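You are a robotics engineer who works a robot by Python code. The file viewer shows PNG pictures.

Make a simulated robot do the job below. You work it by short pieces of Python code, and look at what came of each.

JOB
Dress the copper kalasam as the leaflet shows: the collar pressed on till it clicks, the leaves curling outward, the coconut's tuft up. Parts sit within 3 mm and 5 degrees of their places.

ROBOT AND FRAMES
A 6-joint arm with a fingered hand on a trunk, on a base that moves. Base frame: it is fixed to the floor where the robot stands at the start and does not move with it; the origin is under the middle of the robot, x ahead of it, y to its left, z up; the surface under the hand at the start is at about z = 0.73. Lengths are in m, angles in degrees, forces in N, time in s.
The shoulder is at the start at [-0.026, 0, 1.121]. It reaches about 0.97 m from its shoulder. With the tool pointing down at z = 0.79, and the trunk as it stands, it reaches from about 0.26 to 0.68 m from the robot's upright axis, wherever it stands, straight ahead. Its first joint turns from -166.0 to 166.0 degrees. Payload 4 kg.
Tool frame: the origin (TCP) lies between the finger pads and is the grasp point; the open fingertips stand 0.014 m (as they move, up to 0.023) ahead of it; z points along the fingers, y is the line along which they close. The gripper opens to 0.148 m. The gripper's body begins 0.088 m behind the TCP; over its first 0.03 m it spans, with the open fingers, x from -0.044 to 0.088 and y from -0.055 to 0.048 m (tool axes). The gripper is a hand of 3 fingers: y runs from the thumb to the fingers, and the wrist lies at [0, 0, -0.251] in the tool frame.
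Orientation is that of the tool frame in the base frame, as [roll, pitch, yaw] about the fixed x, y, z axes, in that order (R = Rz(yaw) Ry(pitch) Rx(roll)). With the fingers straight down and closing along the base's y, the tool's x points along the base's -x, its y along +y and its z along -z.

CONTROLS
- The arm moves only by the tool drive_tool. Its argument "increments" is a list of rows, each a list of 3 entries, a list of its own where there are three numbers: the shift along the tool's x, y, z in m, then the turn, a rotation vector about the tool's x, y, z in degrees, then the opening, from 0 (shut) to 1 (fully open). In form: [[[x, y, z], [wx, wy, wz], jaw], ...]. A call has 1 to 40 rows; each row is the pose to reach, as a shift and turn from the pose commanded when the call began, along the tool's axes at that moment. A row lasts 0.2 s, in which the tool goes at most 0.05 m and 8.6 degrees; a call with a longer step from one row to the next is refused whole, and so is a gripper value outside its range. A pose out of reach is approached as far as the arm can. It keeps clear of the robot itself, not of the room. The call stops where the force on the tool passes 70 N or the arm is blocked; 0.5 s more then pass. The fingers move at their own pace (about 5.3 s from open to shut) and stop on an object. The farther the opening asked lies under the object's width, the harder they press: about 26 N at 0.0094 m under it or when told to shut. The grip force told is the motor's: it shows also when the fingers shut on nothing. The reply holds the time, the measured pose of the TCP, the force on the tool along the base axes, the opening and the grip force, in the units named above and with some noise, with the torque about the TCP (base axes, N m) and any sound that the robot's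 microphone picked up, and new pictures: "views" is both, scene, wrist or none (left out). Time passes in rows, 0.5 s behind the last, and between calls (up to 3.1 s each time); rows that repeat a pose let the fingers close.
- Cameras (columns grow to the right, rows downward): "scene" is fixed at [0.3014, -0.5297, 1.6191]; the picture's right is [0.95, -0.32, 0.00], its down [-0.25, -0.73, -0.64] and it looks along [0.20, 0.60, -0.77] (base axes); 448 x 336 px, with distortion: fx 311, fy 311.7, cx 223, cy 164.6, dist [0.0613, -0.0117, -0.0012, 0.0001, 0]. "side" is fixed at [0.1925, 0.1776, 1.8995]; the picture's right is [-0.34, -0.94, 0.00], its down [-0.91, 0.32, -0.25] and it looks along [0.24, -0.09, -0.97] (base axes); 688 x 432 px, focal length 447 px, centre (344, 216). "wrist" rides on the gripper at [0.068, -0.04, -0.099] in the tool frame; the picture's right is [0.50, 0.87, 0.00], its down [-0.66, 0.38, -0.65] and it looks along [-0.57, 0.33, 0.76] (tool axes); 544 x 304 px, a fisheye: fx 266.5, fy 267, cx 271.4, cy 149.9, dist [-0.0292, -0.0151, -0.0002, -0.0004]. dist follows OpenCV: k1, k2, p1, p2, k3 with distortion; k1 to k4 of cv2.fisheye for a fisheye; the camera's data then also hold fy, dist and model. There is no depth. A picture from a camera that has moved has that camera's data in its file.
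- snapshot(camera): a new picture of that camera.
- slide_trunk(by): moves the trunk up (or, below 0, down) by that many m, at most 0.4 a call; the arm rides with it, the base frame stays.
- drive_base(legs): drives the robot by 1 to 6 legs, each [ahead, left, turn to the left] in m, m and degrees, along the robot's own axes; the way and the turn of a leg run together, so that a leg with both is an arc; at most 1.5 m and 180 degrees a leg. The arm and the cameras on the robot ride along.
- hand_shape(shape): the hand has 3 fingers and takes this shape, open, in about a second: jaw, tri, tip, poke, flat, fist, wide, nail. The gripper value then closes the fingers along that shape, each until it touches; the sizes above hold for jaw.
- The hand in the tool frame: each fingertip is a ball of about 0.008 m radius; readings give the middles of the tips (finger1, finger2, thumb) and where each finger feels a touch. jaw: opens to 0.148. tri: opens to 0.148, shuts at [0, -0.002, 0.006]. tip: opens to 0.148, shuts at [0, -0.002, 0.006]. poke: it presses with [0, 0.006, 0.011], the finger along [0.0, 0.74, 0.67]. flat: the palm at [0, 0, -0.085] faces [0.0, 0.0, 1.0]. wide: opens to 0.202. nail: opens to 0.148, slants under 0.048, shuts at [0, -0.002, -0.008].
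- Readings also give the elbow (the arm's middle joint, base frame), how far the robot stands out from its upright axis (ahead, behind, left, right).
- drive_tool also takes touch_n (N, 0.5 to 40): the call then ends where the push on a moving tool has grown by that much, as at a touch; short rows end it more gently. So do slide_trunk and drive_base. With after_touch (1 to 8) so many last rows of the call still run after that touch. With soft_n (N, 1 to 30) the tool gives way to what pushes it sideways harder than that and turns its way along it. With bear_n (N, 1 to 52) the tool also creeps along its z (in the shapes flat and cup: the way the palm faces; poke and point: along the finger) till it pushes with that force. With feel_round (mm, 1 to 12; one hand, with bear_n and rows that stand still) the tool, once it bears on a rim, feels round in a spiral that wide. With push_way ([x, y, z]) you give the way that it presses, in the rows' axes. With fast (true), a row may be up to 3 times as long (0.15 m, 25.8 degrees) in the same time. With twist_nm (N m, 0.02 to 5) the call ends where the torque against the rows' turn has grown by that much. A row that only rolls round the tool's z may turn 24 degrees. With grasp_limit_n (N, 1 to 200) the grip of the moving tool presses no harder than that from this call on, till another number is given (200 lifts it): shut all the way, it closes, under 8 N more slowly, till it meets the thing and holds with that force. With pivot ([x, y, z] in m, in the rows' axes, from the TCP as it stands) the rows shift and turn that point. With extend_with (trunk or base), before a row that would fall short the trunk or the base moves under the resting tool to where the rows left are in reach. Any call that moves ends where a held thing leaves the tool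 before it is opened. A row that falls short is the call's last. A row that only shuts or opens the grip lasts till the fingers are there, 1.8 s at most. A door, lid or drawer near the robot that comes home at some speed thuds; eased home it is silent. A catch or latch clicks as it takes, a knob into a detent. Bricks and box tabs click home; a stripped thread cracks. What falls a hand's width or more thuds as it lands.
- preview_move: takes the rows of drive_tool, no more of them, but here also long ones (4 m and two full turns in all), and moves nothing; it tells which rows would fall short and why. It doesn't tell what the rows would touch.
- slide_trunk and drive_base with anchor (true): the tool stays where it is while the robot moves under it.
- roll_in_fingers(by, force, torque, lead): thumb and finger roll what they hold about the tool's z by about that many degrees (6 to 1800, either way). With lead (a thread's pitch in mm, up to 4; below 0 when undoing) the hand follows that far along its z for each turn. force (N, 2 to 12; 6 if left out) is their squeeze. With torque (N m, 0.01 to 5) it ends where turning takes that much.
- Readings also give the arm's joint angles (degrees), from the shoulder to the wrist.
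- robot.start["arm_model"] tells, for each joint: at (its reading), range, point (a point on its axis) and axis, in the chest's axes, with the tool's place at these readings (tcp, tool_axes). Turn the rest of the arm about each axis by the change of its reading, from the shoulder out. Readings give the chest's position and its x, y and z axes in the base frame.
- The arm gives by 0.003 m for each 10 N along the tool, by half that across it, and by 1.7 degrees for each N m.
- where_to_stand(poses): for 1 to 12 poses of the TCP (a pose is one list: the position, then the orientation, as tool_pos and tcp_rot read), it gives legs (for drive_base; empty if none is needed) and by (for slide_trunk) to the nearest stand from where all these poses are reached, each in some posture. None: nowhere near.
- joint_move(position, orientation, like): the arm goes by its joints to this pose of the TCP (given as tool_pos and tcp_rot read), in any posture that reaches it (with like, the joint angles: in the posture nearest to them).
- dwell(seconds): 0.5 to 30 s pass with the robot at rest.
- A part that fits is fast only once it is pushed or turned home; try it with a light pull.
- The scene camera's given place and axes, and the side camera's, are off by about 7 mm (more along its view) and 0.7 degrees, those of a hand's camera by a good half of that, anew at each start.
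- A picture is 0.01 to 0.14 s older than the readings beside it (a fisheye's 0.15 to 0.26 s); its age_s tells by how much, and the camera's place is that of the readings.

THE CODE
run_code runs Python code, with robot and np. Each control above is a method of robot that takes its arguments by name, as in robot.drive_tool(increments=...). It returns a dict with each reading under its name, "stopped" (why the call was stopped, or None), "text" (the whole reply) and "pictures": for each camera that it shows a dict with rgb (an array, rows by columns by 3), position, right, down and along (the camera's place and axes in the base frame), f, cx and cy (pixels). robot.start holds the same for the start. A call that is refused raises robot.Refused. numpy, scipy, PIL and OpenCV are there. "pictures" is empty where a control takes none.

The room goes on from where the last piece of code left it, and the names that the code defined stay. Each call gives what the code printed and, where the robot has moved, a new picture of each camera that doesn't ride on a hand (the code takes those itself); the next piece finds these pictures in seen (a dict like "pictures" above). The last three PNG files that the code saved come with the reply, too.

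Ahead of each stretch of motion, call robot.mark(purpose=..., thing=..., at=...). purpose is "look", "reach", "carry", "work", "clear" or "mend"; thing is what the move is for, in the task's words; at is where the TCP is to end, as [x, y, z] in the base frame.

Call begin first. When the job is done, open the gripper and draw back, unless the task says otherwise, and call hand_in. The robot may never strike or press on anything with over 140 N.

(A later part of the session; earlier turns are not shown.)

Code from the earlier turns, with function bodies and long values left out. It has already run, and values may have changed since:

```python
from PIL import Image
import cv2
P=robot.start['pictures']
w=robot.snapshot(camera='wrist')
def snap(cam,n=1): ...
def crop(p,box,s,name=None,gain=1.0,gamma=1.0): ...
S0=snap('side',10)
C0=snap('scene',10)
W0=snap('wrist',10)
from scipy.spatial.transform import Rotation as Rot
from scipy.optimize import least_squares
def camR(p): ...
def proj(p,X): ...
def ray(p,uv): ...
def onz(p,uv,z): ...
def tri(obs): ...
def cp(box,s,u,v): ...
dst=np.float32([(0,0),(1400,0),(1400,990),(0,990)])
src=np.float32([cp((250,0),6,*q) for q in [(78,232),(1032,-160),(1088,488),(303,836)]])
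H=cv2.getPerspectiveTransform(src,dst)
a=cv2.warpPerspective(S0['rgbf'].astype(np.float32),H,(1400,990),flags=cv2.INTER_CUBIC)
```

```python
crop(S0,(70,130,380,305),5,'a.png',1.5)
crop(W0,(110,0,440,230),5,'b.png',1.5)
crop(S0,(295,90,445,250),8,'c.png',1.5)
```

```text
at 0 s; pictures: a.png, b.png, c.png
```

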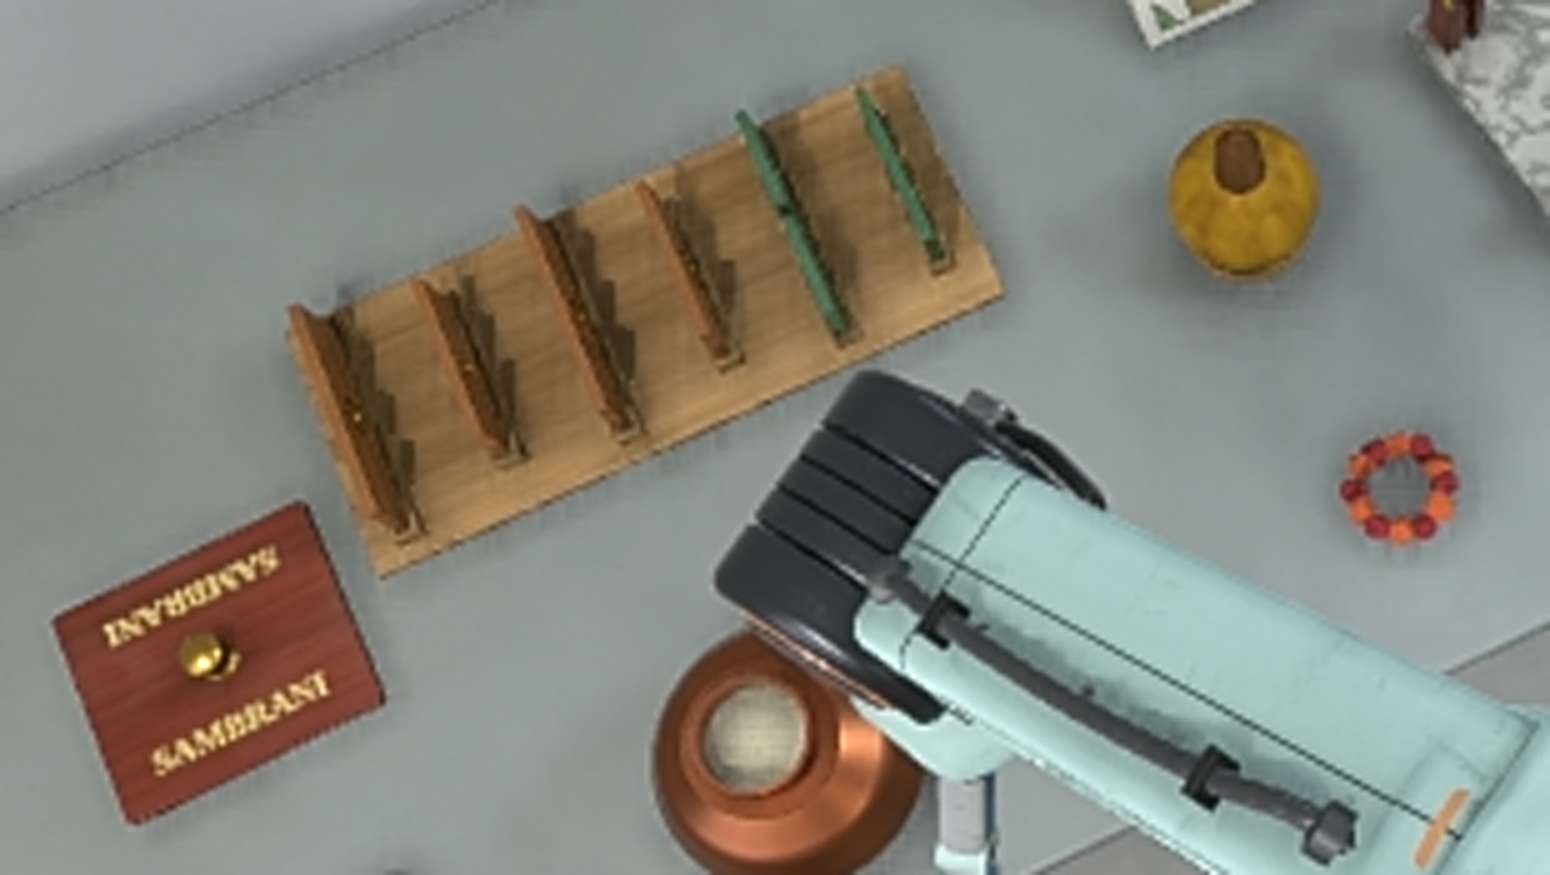

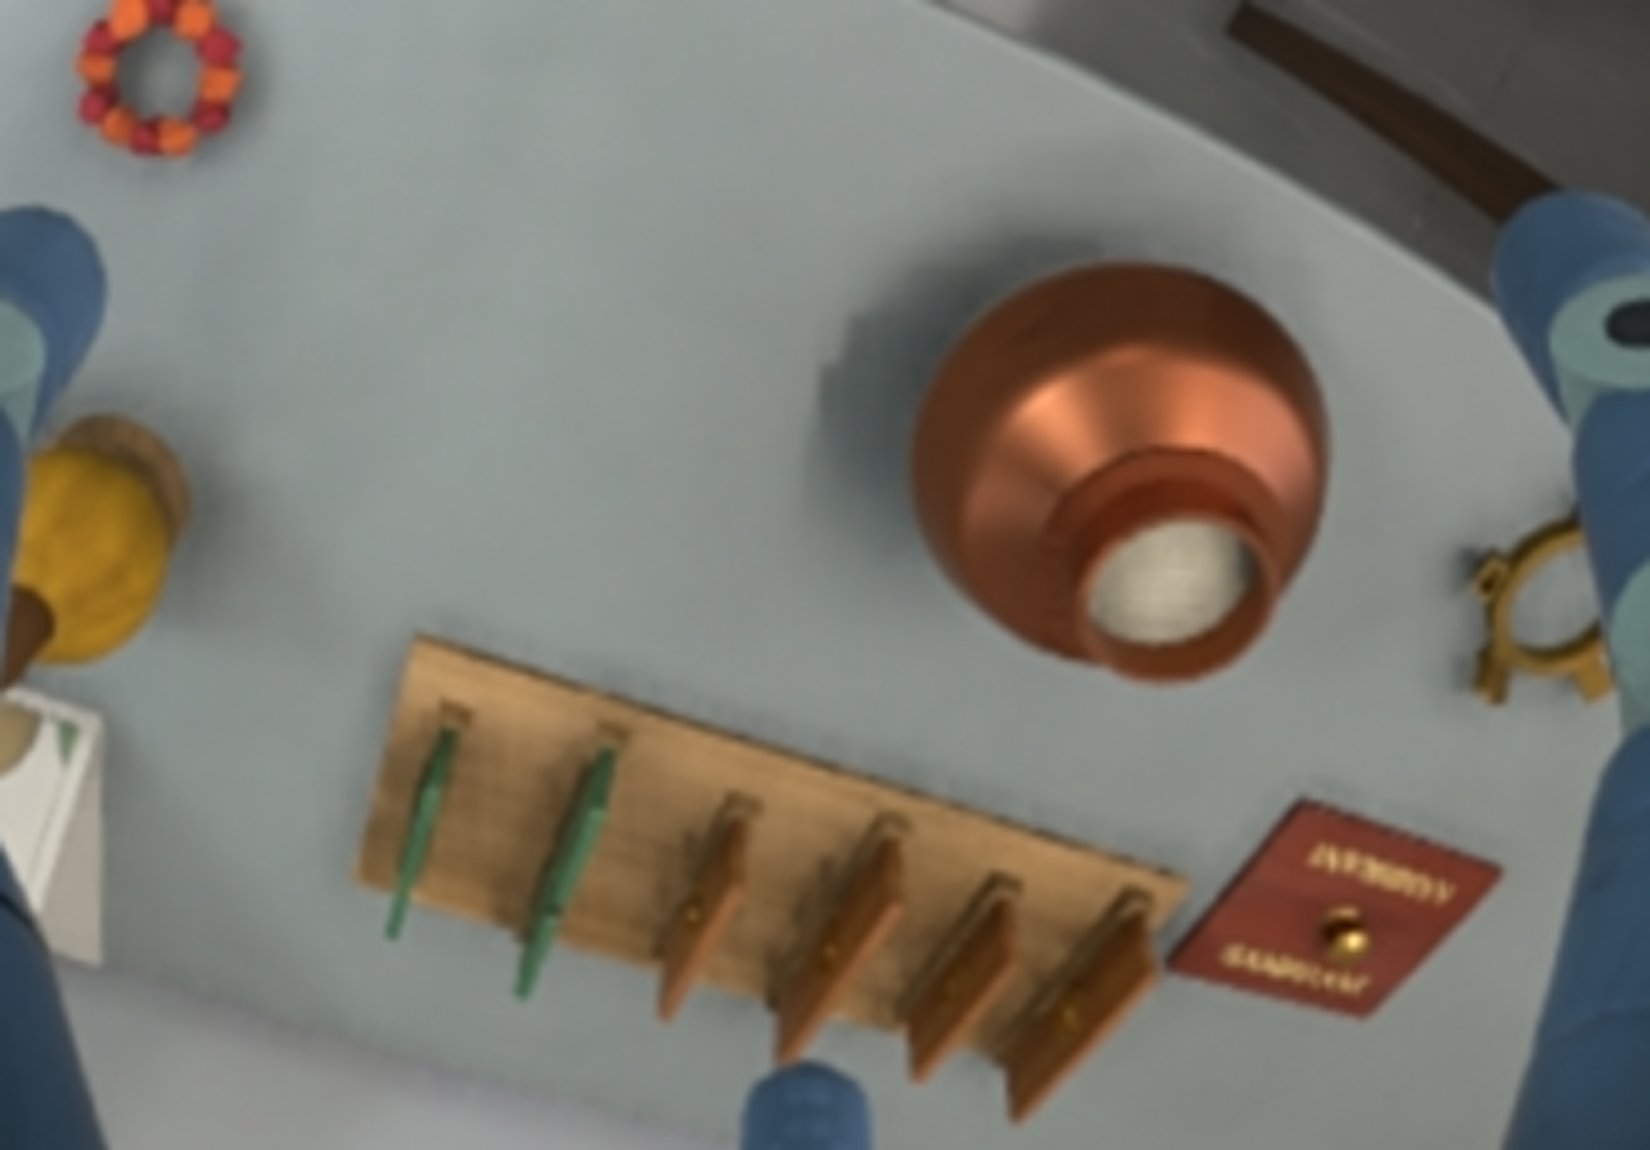

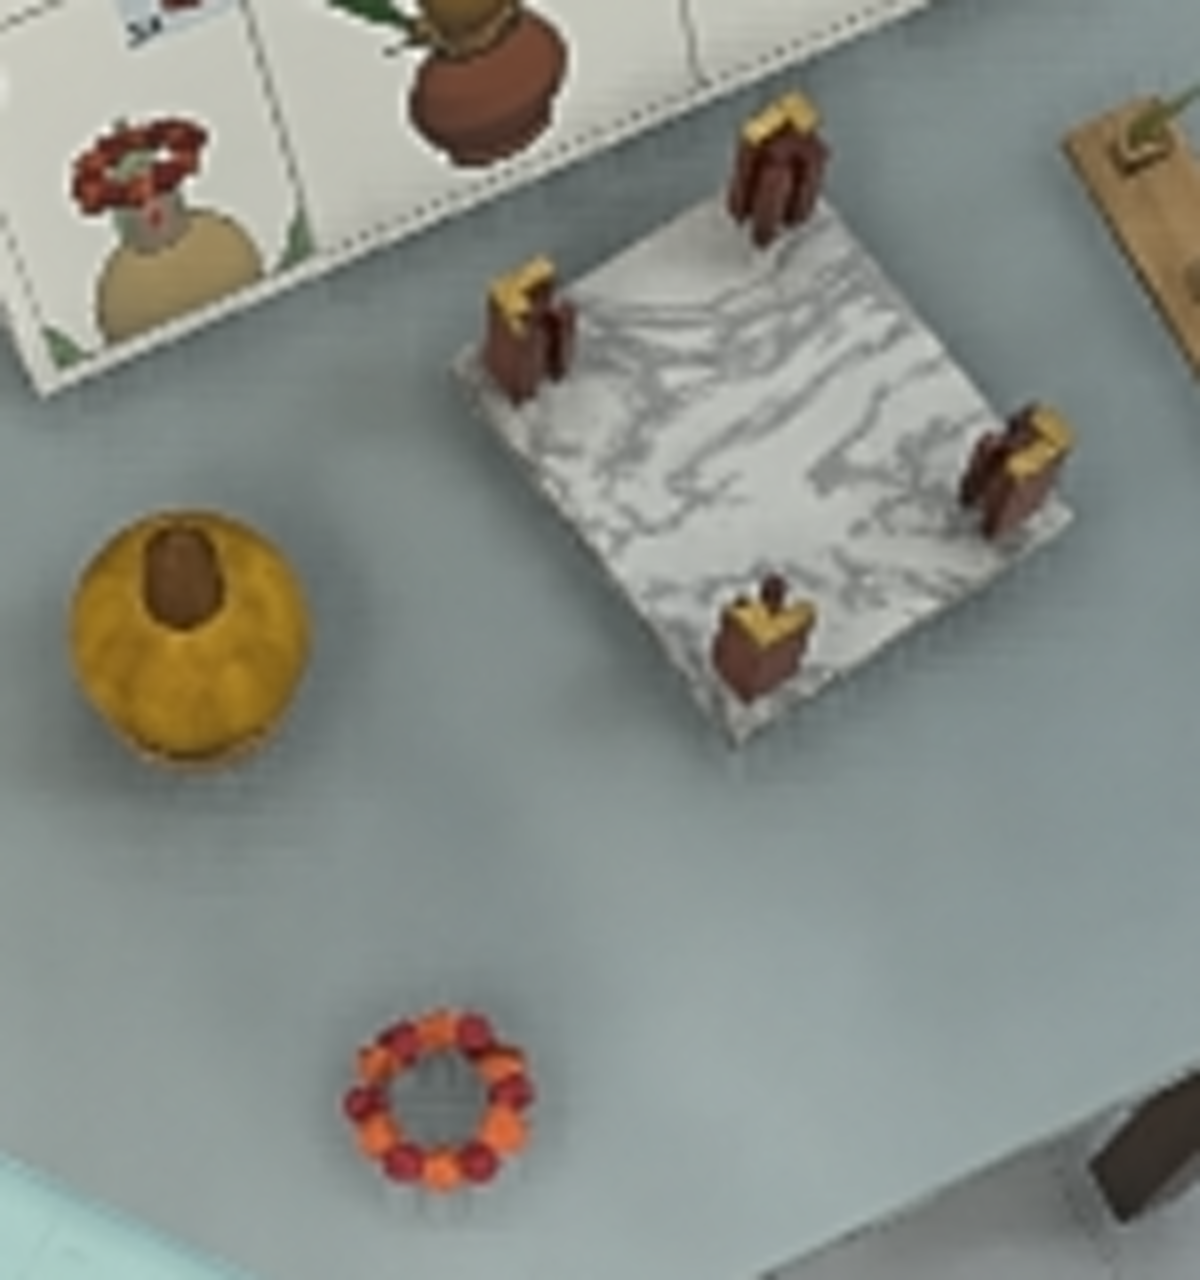

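```python
sA=lambda u,v:cp((70,130),5,u,v); cA=lambda u,v:cp((120,65),8,u,v); wA=lambda u,v:cp((110,0),5,u,v)
sB=lambda u,v:cp((410,85),10,u,v); cB=lambda u,v:cp((230,235),10,u,v)
OBS={
'L1':[('S',sA(303,501)),('W0',wA(1166,968))],
'L2':[('S',sA(386,701)),('C',cA(511,208)),('W0',wA(1302,801))],
'L3':[('S',sA(131,826)),('W0',wA(1504,870))],
'L4':[('S',sA(51,620)),('C',cA(603,20)),('W0',wA(1365,1020))],
'knob':[('S',sA(203,655)),('C',cA(551,90)),('W0',wA(1348,937))],
'R1':[('S',sA(381,579)),('C',cA(625,203)),('W0',wA(1190,882))],
'R2':[('S',sA(1003,292)),('C',cA(912,617)),('W0',wA(416,638))],
'R3':[('S',sA(900,64)),('C',cA(1177,526)),('W0',wA(357,880))],
'gar':[('S',sA(1400,487)),('C',cA(664,977)),('W0',wA(160,73))],
'lfBL':[('S',sA(1152,48)),('C',cA(1226,742)),('W0',wA(101,714))],
'g1':[('S',sA(860,90)),('C',cA(1111,441)),('W0',wA(392,938))],
'g2':[('S',sA(741,113)),('C',cA(1078,354)),('W0',wA(521,998))],
'w1':[('S',sA(641,184)),('C',cA(992,285)),('W0',wA(664,1020))],
'w3':[('S',sA(419,281)),('C',cA(886,149)),('W0',wA(916,1082))],
'w4':[('S',sA(294,307)),('C',cA(861,80)),('W0',wA(1017,1123))],
'k1':[('S',sB(635,995)),('C',cB(115,548))],
'k2':[('S',sB(755,935)),('C',cB(183,683))],
'k3':[('S',sB(295,168)),('C',cB(970,275))],
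'lfTL':[('S',cp((250,0),6,78,232)),('C',cp((260,80),6,390,58))],
'lfBR':[('S',cp((250,0),6,1088,488)),('C',cp((260,80),6,535,1060)),('W0',cp((0,0),2.5,34,249))],
'tuft':[('S',cp((295,90),8,180,540)),('C',cA(1025,655))],
}
def toolR(r): return Rot.from_euler('xyz',r['tcp_rot'],degrees=True).as_matrix()
def adj(p,d):
    # d: shift (camera axes) and rotation (camera axes)
    q=dict(p); R=camR(p).T; q['position']=p['position']+R@d[:3]; R2=R@Rot.from_rotvec(d[3:]).as_matrix()
    q['right'],q['down'],q['along']=R2.T; return q
RAW={'S':S0,'C':C0,'W0':W0}
def bundle(verbose=True):
    names=list(OBS); X0=[tri([(RAW[c],uv) for c,uv in OBS[n]])[0] for n in names]
    def cams(x): return {k:adj(p,x[0:6] if k[0]=='S' else x[6:12] if k[0]=='C' else x[12:18]) for k,p in RAW.items()}
    def res(x):
        cs=cams(x); r=[]
        for i,n in enumerate(names):
            for c,uv in OBS[n]: r+=list((proj(cs[c],x[18+3*i:21+3*i])[0]-uv)/0.4)
        sg=np.array([.004,.004,.007]+[np.radians(.5)]*3)
        r+=list(x[:6]/sg)+list(x[6:12]/sg)+list(x[12:18]/(sg*.55))
        return np.array(r)
    s=least_squares(res,np.r_[np.zeros(18),np.ravel(X0)],x_scale=.01,loss='soft_l1')
    x=s.x; PT={n:x[18+3*i:21+3*i] for i,n in enumerate(names)}
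    if verbose:
        for j in range(3): print(x[6*j:6*j+3]*1000,np.degrees(x[6*j+3:6*j+6]))
        cs=cams(x)
        for n in names: print(n,PT[n],[np.round(proj(cs[c],PT[n])[0]-uv,1) for c,uv in OBS[n]])
    return x[:6],x[6:12],x[12:18],PT
dS,dC,dW,PT=bundle()
S=adj(S0,dS);C=adj(C0,dC);W=adj(W0,dW)
sC=lambda u,v:cp((110,240),8,u,v)
print('collar',onz(S,sC(311,711),0.74), onz(S,sC(190,711),0.74), onz(S,sC(217,711),0.74))
print('pot rim',tri([(S,sC(884,298)),(C,cA(370,290)),(W,wA(1175,597))]))
for a,b,c,d in [((408,145),(868,125),(275,235),(895,235)),((517,317),(702,210),(370,392),(728,315)),((625,493),(525,298),(468,558),(560,400)),((737,675),(342,388),(565,720),(388,488)),((848,862),(150,490),(660,895),(210,580))]:
    print('leaf tip',tri([(S,sB(*a)),(C,cB(*b))]),'base',tri([(S,sB(*c)),(C,cB(*d))]))
```

```text
[0.8204 1.1503 6.4213] [ 0.0238  0.3656 -0.4027]
[ 2.0804  1.3757 -1.6952] [-0.6332  0.491  -0.2493]
[ 0.726   0.6541 -1.0581] [-0.003   0.0184  0.2686]
L1 [0.6267 0.6137 0.7359] [array([-0. ,  0.1]), array([-0.1,  0. ])]
L2 [0.5096 0.597  0.7338] [array([-0.1, -0.1]), array([-0.4,  0.1]), array([-0.1, -0. ])]
L3 [0.4896 0.7344 0.7323] [array([0., 0.]), array([-0.,  0.])]
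L4 [0.6084 0.7508 0.7356] [array([ 0. , -0.3]), array([-0. , -0.1]), array([ 0.2, -0.1])]
knob [0.5586 0.6761 0.7456] [array([0.1, 0.6]), array([0.4, 0.3]), array([-0. ,  0.4])]
R1 [0.5741 0.5847 0.7335] [array([ 0. , -0.4]), array([ 0. , -0.4]), array([ 0.2, -0.3])]
R2 [0.6157 0.2293 0.7379] [array([0.5, 0. ]), array([-0. ,  0.2]), array([0.2, 0.3])]
R3 [0.7633 0.2469 0.7369] [array([-0.3,  0.2]), array([0. , 0.1]), array([-0.3, -0. ])]
gar [0.4421 0.0642 0.7402] [array([-0.1,  0.2]), array([0. , 0.1]), array([-0.1,  0. ])]
lfBL [0.7263 0.1096 0.7375] [array([ 0.2, -0. ]), array([-0.2,  0.2]), array([0.2, 0.2])]
g1 [0.7311 0.2671 0.7871] [array([0., 0.]), array([ 0.1, -0.2]), array([-0. , -0.1])]
g2 [0.7395 0.3303 0.7866] [array([-0., -0.]), array([-0. , -0.1]), array([-0., -0.])]
w1 [0.7163 0.3896 0.7899] [array([ 0., -0.]), array([ 0. , -0.1]), array([ 0., -0.])]
w3 [0.7022 0.5115 0.7895] [array([ 0., -0.]), array([-0. ,  0.1]), array([0., 0.])]
w4 [0.7101 0.576  0.7884] [array([-0.1, -0. ]), array([-0.1, -0. ]), array([-0.1, -0.1])]
k1 [ 0.4452 -0.294   0.74  ] [array([-0., -0.]), array([-0.,  0.])]
k2 [ 0.45   -0.3318  0.7405] [array([0., 0.]), array([ 0., -0.])]
k3 [ 0.7061 -0.3013  0.741 ] [array([0., 0.]), array([ 0., -0.])]
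lfTL [0.8771 0.129  0.9943] [array([0., 0.]), array([ 0., -0.])]
lfBR [ 0.7776 -0.3052  0.7378] [array([-0.2, -0.4]), array([-0.1, -0. ]), array([-0.1, -0.4])]
tuft [0.611  0.0919 0.8578] [array([0. , 0.1]), array([ 0.1, -0.1])]
collar [0.3627 0.6239 0.74  ] [0.3751 0.6594 0.74  ] [0.3723 0.6515 0.74  ]
pot rim (array([0.4037, 0.3955, 0.8612]), [array([ 0.15, -0.23]), array([-0.08,  0.24]), array([0.61, 0.64])])
leaf tip (array([ 0.6534, -0.2865,  0.8492]), [array([0.1 , 0.39]), array([ 0.37, -0.19])]) base (array([ 0.6877, -0.2858,  0.7465]), [array([-0.13, -0.49]), array([-0.44,  0.19])])
leaf tip (array([ 0.5998, -0.2938,  0.8501]), [array([-0.02, -0.06]), array([-0.05,  0.01])]) base (array([ 0.6319, -0.2918,  0.7477]), [array([-0.  , -0.01]), array([-0.  , -0.01])])
leaf tip (array([ 0.5461, -0.3004,  0.8503]), [array([-0.09, -0.28]), array([-0.26,  0.11])]) base (array([ 0.5763, -0.2983,  0.7473]), [array([0.02, 0.05]), array([ 0.05, -0.04])])
leaf tip (array([ 0.4921, -0.3069,  0.8512]), [array([-0.25, -0.68]), array([-0.66,  0.31])]) base (array([ 0.522 , -0.3047,  0.747 ]), [array([0.16, 0.4 ]), array([ 0.39, -0.22])])
leaf tip (array([ 0.4383, -0.3138,  0.8487]), [array([-0.36, -0.84]), array([-0.83,  0.41])]) base (array([ 0.4673, -0.3106,  0.7435]), [array([0.18, 0.41]), array([ 0.41, -0.24])])
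at 0 s; pictures: none, as the robot has not moved
```

```python
AM=robot.start['arm_model']; q0=np.array(AM['at']); JP=np.array(AM['point']); JA=np.array(AM['axis']); RNG=np.array(AM['range'])
last=robot.start
def chest(r=None):
    r=r or last; return np.array(r['chest position']),np.array(r['chest axes']).T
def fk(q,ch=None,pts=False):
    c,Rc=ch or chest(); R=np.eye(3); t=np.zeros(3); out=[]
    for i in range(7):
        out.append(c+Rc@(R@JP[i]+t))
        if i==2: continue
        Ri=Rot.from_rotvec(JA[i]/np.linalg.norm(JA[i])*np.radians(q[i]-q0[i])).as_matrix()
        t=t+R@(JP[i]-Ri@JP[i]); R=R@Ri
    p=c+Rc@(R@np.array(AM['tcp'])+t); Rt=Rc@R@np.array(AM['tool_axes']).T
    return (p,Rt,out) if pts else (p,Rt)
IDX=[0,1,3,4,5,6]
def ik(p,R,qs,ch=None):
    def full(x): q=np.zeros(7); q[IDX]=x; return q
    def res(x):
        a,b=fk(full(x),ch); return np.r_[(a-p)*1000,Rot.from_matrix(b@R.T).as_rotvec()*300]
    s=least_squares(res,np.array(qs,float)[IDX],method='lm'); q=full(s.x)
    return q,np.linalg.norm(s.fun),np.min(np.minimum(q-RNG[:,0],RNG[:,1]-q)[IDX])
print(fk(q0,pts=True))
for uv in [(510,190),(440,70),(260,318),(172,356),(376,260)]: print(uv,onz(S,uv,0.73))
print('tbl2',tri([(S,(173,357)),(C,(131,102))]))
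print(robot.where_to_stand(poses=[[0.363,0.624,0.745,180,0,180]]))
print(robot.where_to_stand(poses=[[0.363,0.624,0.745,180,0,180],[0.68,-0.287,0.79,180,0,90],[0.404,0.396,0.86,180,0,180],[0.404,0.396,1.05,180,0,180]]))
crop(C0,(0,120,260,336),5,'a.png',1.7)
crop(S0,(300,220,580,432),5,'b.png',1.7)
```

```text
(array([0.3565, 0.2537, 1.047 ]), array([[-1.0001,  0.    ,  0.0001],
       [ 0.    ,  1.    ,  0.0001],
       [-0.0001,  0.0001, -1.0001]]), [array([-0.0479, -0.0003,  0.956 ]), array([-0.0251, -0.0003,  1.1219]), array([0.0085, 0.0132, 1.2282]), array([0.1157, 0.0663, 1.4645]), array([0.2059, 0.1335, 1.4322]), array([0.3564, 0.2536, 1.2977]), array([0.3564, 0.2537, 1.2276])])
(510, 190) [ 0.3982 -0.387   0.73  ]
(440, 70) [ 0.8051 -0.3476  0.73  ]
(260, 318) [0.2961 0.3562 0.73  ]
(172, 356) [0.28   0.5879 0.73  ]
(376, 260) [0.3381 0.027  0.73  ]
tbl2 (array([0.2773, 0.583 , 0.7394]), [array([-0.21, -0.43]), array([-0.26,  0.1 ])])
{'stopped': None, 'text': 'legs: [[0.075, 0.15, 0.0]]\nby: 0.0', 'legs': [[0.075, 0.15, 0.0]], 'by': 0.0, 'pictures': {}}
{'stopped': None, 'text': 'legs: [[0.3, 0.075, 0.0]]\nby: 0.0', 'legs': [[0.3, 0.075, 0.0]], 'by': 0.0, 'pictures': {}}
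at 0 s; pictures: scene, side, a.png, b.png
```

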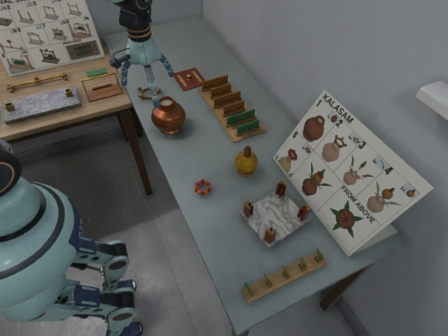

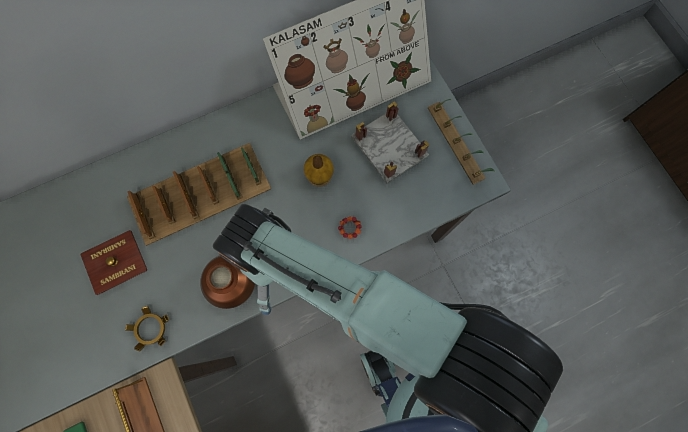

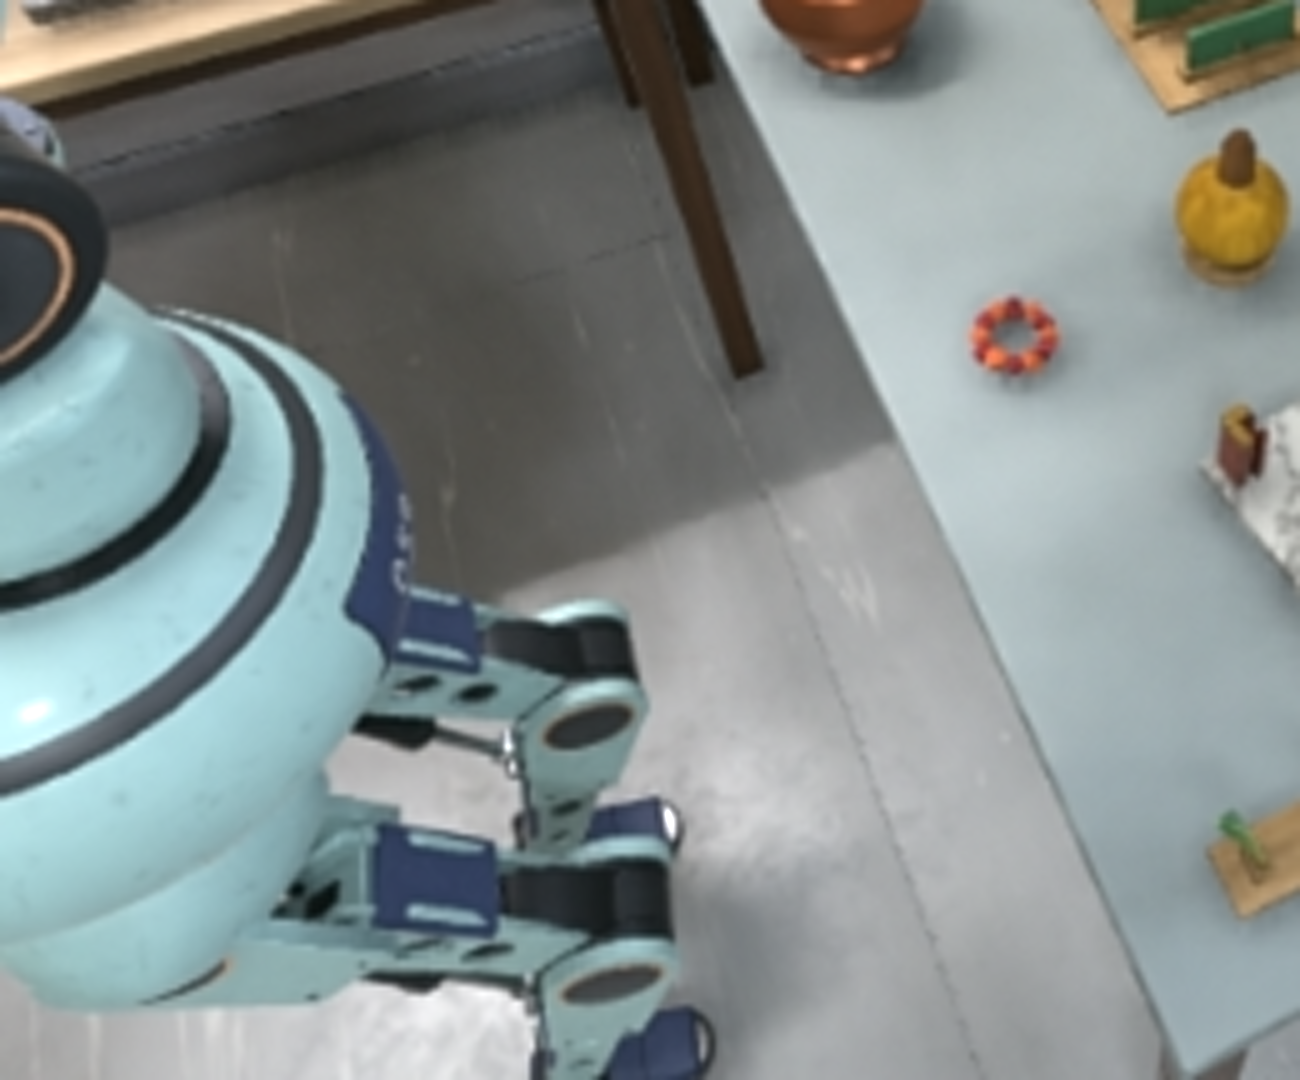

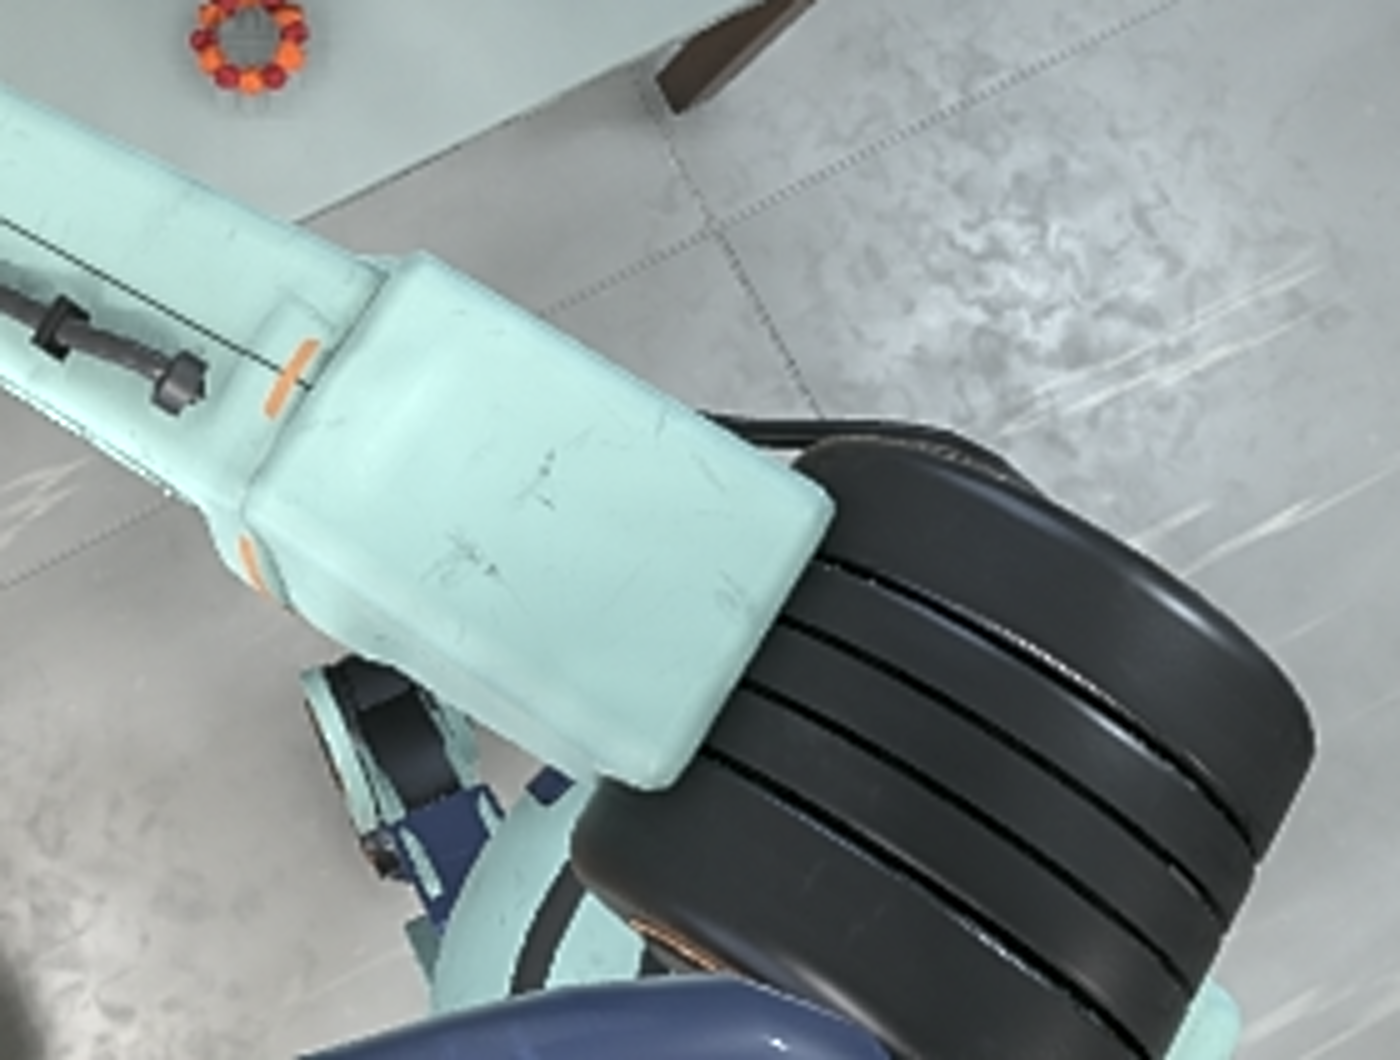

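```python
def Rz(a): return Rot.from_euler('z',a,degrees=True).as_matrix()
def Rx(a): return Rot.from_euler('x',a,degrees=True).as_matrix()
def Ry(a): return Rot.from_euler('y',a,degrees=True).as_matrix()
def hv(a): return np.array([np.cos(np.radians(a)),np.sin(np.radians(a)),0])
UP=np.array([0,0,1.])
def down(ya): # tool down, tool y along azimuth ya
    y=hv(ya); z=-UP; return np.array([np.cross(y,z),y,z]).T
def leafR(az,tilt,sgn=1,beta=0):
    t=np.radians(tilt); z=-(np.cos(t)*UP+np.sin(t)*hv(az)); y=sgn*(np.cos(t)*hv(az)-np.sin(t)*UP)
    return np.array([np.cross(y,z),y,z]).T@Ry(beta)
def ikbest(p,R,ch):
    best=None
    w=p-0.251*R[:,2]-ch[0]; a=-np.degrees(np.arctan2(w[1],w[0]))
    for q7 in (-120,0,120):
        q,e,m=ik(p,R,[a,35,0,80,0,60,q7],ch)
        q=(q+180)%360-180; m=np.min(np.minimum(q-RNG[:,0],RNG[:,1]-q)[IDX])
        if best is None or (e<1 and q[5]>0 and best[1]>=1): best=(q,e,m)
        if e<1 and q[5]>0: break
    return best
c0,Rc0=chest()
cc=onz(S,sC(311,711),0.745)
for uv in [(278,545),(450,618),(420,825),(218,873),(130,700)]:
    for z in (0.755,): 
        d=onz(S,sC(*uv),z)-cc; print(np.hypot(*d[:2]).round(4),np.degrees(np.arctan2(d[1],d[0])).round(1))
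pot=np.array([0.404,0.396,0.85])
for b in [(0.13,0.08)]:
    ch=(c0+[b[0],b[1],0],Rc0); sh=ch[0]+[0.03,0,0]
    print('base',b,'az pot',np.degrees(np.arctan2(*(pot-sh)[1::-1])))
    for sg in (1,-1):
        for X in ([0.68,-0.287,0.79],[0.46,-0.311,0.79]):
            q,e,m=ikbest(np.array(X),leafR(186.5,12,sg),ch); print('leaf',sg,q.round(0),round(e,1))
    for az in range(0,360,24):
        for back in (0,0.06):
            R=leafR(az,47,1); p=pot+hv(az)*0.08+UP*0.04-R[:,2]*back
            q,e,m=ikbest(p,R,ch); print(az,back,q.round(0),round(e,1),end=' | ')
        print()
```

```text
0.0513 -6.2
0.052 -77.0
0.0532 -148.8
0.0514 139.3
0.0518 67.2
base (0.13, 0.08) az pot 46.62966304245164
leaf 1 [ 35.  60.   0.  65.  19.  41. 125.] 0.0
leaf 1 [ 52.  46.   0. 103.  41.  25.  85.] 0.0
leaf -1 [ 35.  60.   0.  65.  19.  41. -55.] 0.0
leaf -1 [ 52.  46.   0. 103.  41.  25. -95.] 0.0
0 0 [-29.  57.   0.  65.  18.  93.  24.] 0.0 | 0 0.06 [-28.  61.   0.  50.  18. 104.  27.] 0.0 | 
24 0 [-38.  66.   0.  48.   7. 105.  15.] 0.0 | 24 0.06 [-37.  79.   0.  12.   8. 127.  17.] 4.1 | 
48 0 [-47.  70.   0.  41.  -5. 111.   1.] 0.0 | 48 0.06 [-47.  80.   0.  12.  -6. 128.  -0.] 16.1 | 
72 0 [-56.  67.   0.  50. -17. 105. -11.] 0.0 | 72 0.06 [-57.  82.   0.  12. -20. 128. -18.] 1.0 | 
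96 0 [-64.  60.   0.  67. -28.  94. -19.] 0.0 | 96 0.06 [-67.  63.   0.  54. -27. 104. -23.] 0.0 | 
120 0 [-72.  52.   0.  88. -40.  80. -23.] 0.0 | 120 0.06 [-76.  52.   0.  80. -37.  88. -26.] 0.0 | 
144 0 [-79.  44.   0. 109. -55.  67. -22.] 0.0 | 144 0.06 [-84.  42.   0. 105. -49.  73. -26.] 0.0 | 
168 0 [-82.  38.   0. 129. -78.  56. -14.] 0.0 | 168 0.06 [-90.  33.   0. 129. -68.  60. -19.] 0.0 | 
192 0 [ -79.   33.    0.  148. -112.   55.   -0.] 0.0 | 192 0.06 [-90.  25.   0. 151. -99.  54.  -6.] 0.0 | 
216 0 [ -60.   32.    0.  162.   24.  -66. -179.] 0.0 | 216 0.06 [ -69.   22.    0.  169. -147.   63.    2.] 0.0 | 
240 0 [-27.  29.   0. 161. -25. -60. 166.] 0.0 | 240 0.06 [-19.  17.   0. 168. -34. -55. 168.] 0.0 | 
264 0 [-11.  27.   0. 146. -72. -46. 178.] 0.0 | 264 0.06 [  -2.   18.    0.  149.  -87.  -46. -173.] 0.0 | 
288 0 [ -10.   32.    0.  127. -111.  -49. -162.] 0.0 | 288 0.06 [  -4.   26.    0.  126. -120.  -54. -155.] 0.0 | 
312 0 [-14.  39.   0. 106.  45.  62.  28.] 0.0 | 312 0.06 [-10.  36.   0. 102.  40.  69.  31.] 0.0 | 
336 0 [-21.  48.   0.  85.  30.  78.  29.] 0.0 | 336 0.06 [-18.  48.   0.  77.  28.  86.  31.] 0.0 |
at 0 s; pictures: none, as the robot has not moved
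```

```python
import time
for q4 in (20,30,40,130,140,147):
    q=q0.copy(); q[3]=q4; p,R,o=fk(q,pts=True); print(q4,np.linalg.norm(o[5]-o[1]).round(3))
# analytic approx of wrist pitch and distance
def quick(p,R,b):
    sh=np.array([-0.025+b[0],b[1],1.122]); w=p-0.251*R[:,2]; d=w-sh; L=np.linalg.norm(d)
    a,c=0.3763,0.3477
    if L>a+c: return L,999
    u=d/L; upv=Rc0[:,2]-u*(u@Rc0[:,2]); upv/=np.linalg.norm(upv)
    x=(L*L+a*a-c*c)/(2*L); e=sh+u*x+upv*np.sqrt(a*a-x*x)
    f=(w-e)/c; n=np.cross(u,upv); f=Rot.from_rotvec(-n*np.radians(6.3)).apply(f)
    return L,np.degrees(np.arccos(f@R[:,2]))
for b in [(0.13,0.08),(0.10,0.03),(0.0,0.0)]:
    print(b)
    for az in range(0,360,12):
        ok=[]
        for beta in range(-40,41,10):
            g=True
            for back in (0,0.04):
                R=leafR(az,45,1,beta); p=pot+hv(az)*0.078+UP*0.04-leafR(az,38)[:,2]*back
                L,a=quick(p,R,b); g&=(0.30<L<0.70 and 20<a<110)
            if g: ok.append(beta)
        print(az,min(ok,key=abs) if ok else None,end=' | ')
    print()
```

```text
20 0.722
30 0.715
40 0.703
130 0.374
140 0.319
147 0.279
(0.13, 0.08)
0 0 | 12 0 | 24 10 | 36 20 | 48 40 | 60 -20 | 72 -10 | 84 0 | 96 0 | 108 0 | 120 0 | 132 0 | 144 0 | 156 0 | 168 0 | 180 0 | 192 10 | 204 30 | 216 40 | 228 None | 240 -40 | 252 -20 | 264 -10 | 276 0 | 288 0 | 300 0 | 312 0 | 324 0 | 336 0 | 348 0 | 
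(0.1, 0.03)
0 10 | 12 20 | 24 40 | 36 None | 48 None | 60 None | 72 -40 | 84 -20 | 96 -10 | 108 0 | 120 0 | 132 0 | 144 0 | 156 0 | 168 0 | 180 0 | 192 0 | 204 20 | 216 30 | 228 -40 | 240 -30 | 252 -20 | 264 0 | 276 0 | 288 0 | 300 0 | 312 0 | 324 0 | 336 0 | 348 0 | 
(0.0, 0.0)
0 None | 12 None | 24 None | 36 None | 48 None | 60 None | 72 None | 84 None | 96 -30 | 108 -20 | 120 -10 | 132 0 | 144 0 | 156 0 | 168 0 | 180 0 | 192 0 | 204 0 | 216 0 | 228 0 | 240 0 | 252 0 | 264 0 | 276 0 | 288 0 | 300 0 | 312 0 | 324 0 | 336 20 | 348 30 |
at 0 s; pictures: none, as the robot has not moved
```

```python
print('body front',onz(S,(386,420),0.8),onz(C,(82,228),0.75),onz(C,(129,262),0.35))
def show(r,keys=('t','stopped','tool_pos','tcp_rot','contact_force','wrist_torque','grip_width','grip_force','joint angles')):
    print({k:r.get(k) for k in keys})
robot.mark(purpose='reach',thing='collar',at=[0.363,0.624,0.75])
last=robot.drive_base(legs=[[0.13,0.10,0]])
print(last['text'])
W1=snap('wrist',8)
crop(W1,(0,0,544,304),3,'a.png',1.4)
```

```text
body front [-0.0196  0.1414  0.8   ] [0.0516 0.0292 0.75  ] [0.1085 0.0646 0.35  ]
t: 1.9
tool_pos: [0.4847, 0.3556, 1.0452]
tcp_rot: [-180.0, -0.1, -179.8]
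contact_force: [-0.5, 0.0, -0.4]
wrist_torque: [0.02, -0.02, 0.01]
grip_width: 0.1478
grip_force: 0.1
shape: jaw
fingertips: [[0.0708, 0.0398, 0.0059], [-0.0709, 0.0411, 0.0057], [0.0002, -0.0817, 0.006]]
joint angles: [-35.7, 11.9, 0.0, 106.8, -5.6, 55.1, -51.4]
elbow: [0.2464, 0.1671, 1.4643]
trunk travel left (down, up): [-0.271, 0.046]
robot x, y, heading: [0.1276, 0.1009, 0.3]
stands out: [0.439, 0.28, 0.336, 0.26]
chest position: [0.0742, 0.1002, 1.1259]
chest axes: [[0.9906, 0.0032, -0.1366], [-0.0032, 1.0, -0.0003], [0.1366, 0.0007, 0.9906]]
at 2 s; pictures: scene, side, a.png
```

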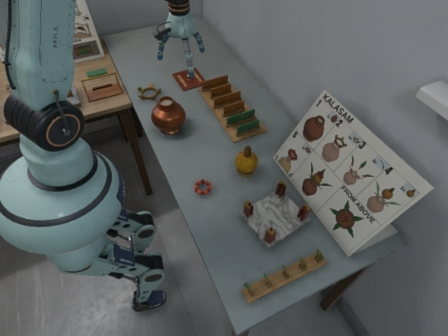

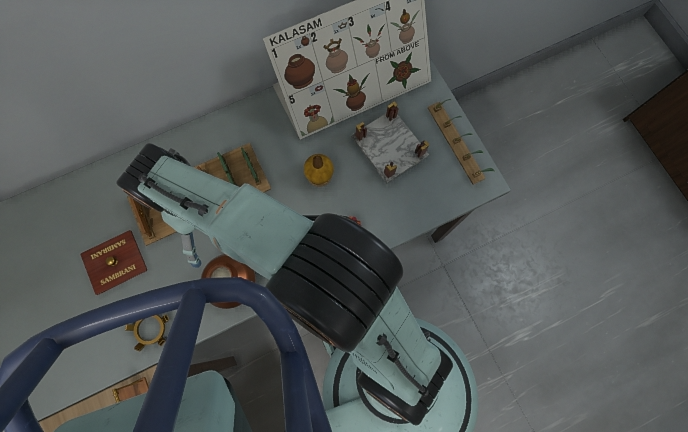

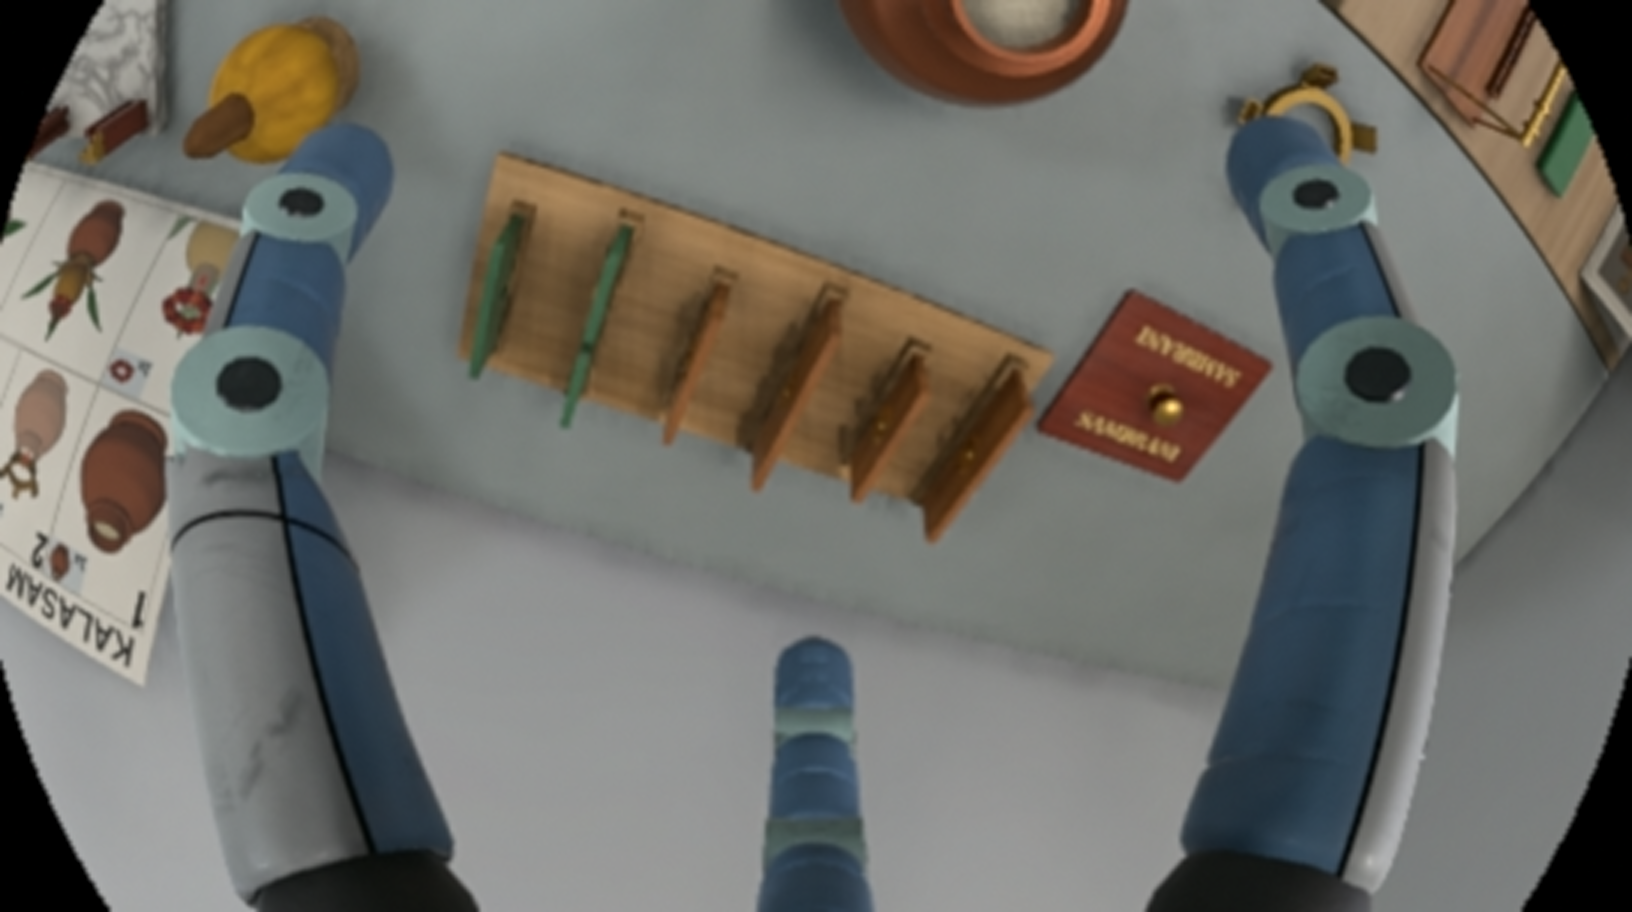

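```python
w3=lambda u,v:cp((0,0),3,u,v)
RAW['W1']=W1
for n,uv in dict(L1=(1038,428),L2=(1132,290),L3=(1273,365),L4=(1181,484),knob=(1165,405),R1=(1054,356),R2=(498,153),R3=(459,354),g1=(474,377),g2=(565,426),w1=(668,443),w3=(857,501),w4=(933,542),lfTL=(143,686),tuft=(193,146)).items(): OBS[n].append(('W1',w3(*uv)))
dS,dC,dW,PT=bundle()
for i in range(4):
    s=robot.snapshot(camera='wrist'); print(s['pictures']['wrist']['position'],s['pictures']['wrist']['along'])
Rt=toolR(last); print(Rt.T@(W1['position']-last['tool_pos']),camR(W1)@Rt)
Rt=toolR(robot.start); print(Rt.T@(W0['position']-robot.start['tool_pos']),camR(W0)@Rt)
C1=snap('scene',10)
crop(C1,(125,75,195,145),14,'a.png',1.6)
```

```text
[ 1.2617  0.4455 -5.2985] [ 0.1334  0.1788 -0.4568]
[  3.7786   3.2693 -11.4009] [-0.6107  0.7053 -0.4516]
[1.6532 0.2398 2.2651] [-0.2462  0.1152  0.0795]
L1 [0.6356 0.6262 0.7258] [array([0. , 0.2]), array([-0.1, -0.1]), array([-0. ,  0.2])]
L2 [0.516  0.6091 0.7234] [array([-0., -0.]), array([-0.5,  0.1]), array([0.1, 0. ]), array([-0.2,  0.1])]
L3 [0.4955 0.7493 0.7225] [array([-0.1,  0.1]), array([-0. ,  0.3]), array([-0.1, -0.3])]
L4 [0.6166 0.7662 0.7263] [array([-0.1, -0.2]), array([-0.1, -0.3]), array([0.2, 0. ]), array([-0.2, -0.3])]
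knob [0.5668 0.6904 0.7335] [array([0.2, 0.6]), array([0.5, 0.6]), array([-0.4,  0.1]), array([0.4, 0.4])]
R1 [0.5828 0.5969 0.7231] [array([-0.1, -0.6]), array([ 0.1, -0.4]), array([ 0.1, -0.1]), array([ 0. , -0.4])]
R2 [0.6242 0.2331 0.7303] [array([ 0.7, -0.1]), array([-0. ,  0.2]), array([0.1, 0.6]), array([ 0.1, -0.1])]
R3 [0.774  0.2514 0.7291] [array([-0.1,  0.2]), array([-0.1,  0.1]), array([-0.3, -0.1]), array([0.1, 0.3])]
gar [0.4476 0.0651 0.7323] [array([-0. ,  0.1]), array([-0. ,  0.1]), array([-0. ,  0.1])]
lfBL [0.7369 0.1119 0.7297] [array([ 0.3, -0.1]), array([-0.2,  0.2]), array([0.2, 0.3])]
g1 [0.7419 0.2723 0.7795] [array([0.1, 0. ]), array([ 0.2, -0.1]), array([ 0.2, -0. ]), array([-0.1, -0.1])]
g2 [0.7501 0.3365 0.7792] [array([0.2, 0. ]), array([-0.,  0.]), array([ 0.1, -0.1]), array([0. , 0.1])]
w1 [0.7269 0.3972 0.7824] [array([ 0.1, -0.1]), array([ 0.1, -0.1]), array([0.1, 0.1]), array([-0. , -0.2])]
w3 [0.7125 0.5218 0.7814] [array([ 0., -0.]), array([0. , 0.1]), array([0.1, 0.1]), array([-0.1, -0. ])]
w4 [0.7205 0.5878 0.7805] [array([-0.2, -0. ]), array([-0.1, -0.1]), array([-0.,  0.]), array([-0.1, -0.2])]
k1 [ 0.4512 -0.2987  0.7316] [array([-0., -0.]), array([-0.,  0.])]
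k2 [ 0.4562 -0.3371  0.732 ] [array([0., 0.]), array([ 0., -0.])]
k3 [ 0.7168 -0.3058  0.733 ] [array([0., 0.]), array([ 0., -0.])]
lfTL [0.8885 0.1316 0.9932] [array([ 0., -0.]), array([ 0. , -0.2]), array([ 0. , -0.1])]
lfBR [ 0.79   -0.3097  0.7298] [array([-0.3, -0.4]), array([-0.1, -0. ]), array([-0.2, -0.6])]
tuft [0.6202 0.0948 0.8493] [array([-0.4,  0.3]), array([0.3, 0.2]), array([-0.2, -0. ])]
[0.4163 0.3156 1.1452] [ 0.5648  0.3289 -0.7568]
[0.4163 0.3156 1.1452] [ 0.5648  0.3289 -0.7568]
[0.4163 0.3156 1.1452] [ 0.5648  0.3289 -0.7568]
[0.4163 0.3156 1.1452] [ 0.5648  0.3289 -0.7568]
[ 0.0687 -0.0398 -0.0999] [[ 0.4991  0.8665 -0.0002]
 [-0.6551  0.3771 -0.6547]
 [-0.5673  0.3269  0.7558]]
[ 0.0696 -0.0402 -0.0985] [[ 0.5002  0.8659  0.0006]
 [-0.6552  0.379  -0.6535]
 [-0.5661  0.3265  0.757 ]]
at 2 s; pictures: a.png
```

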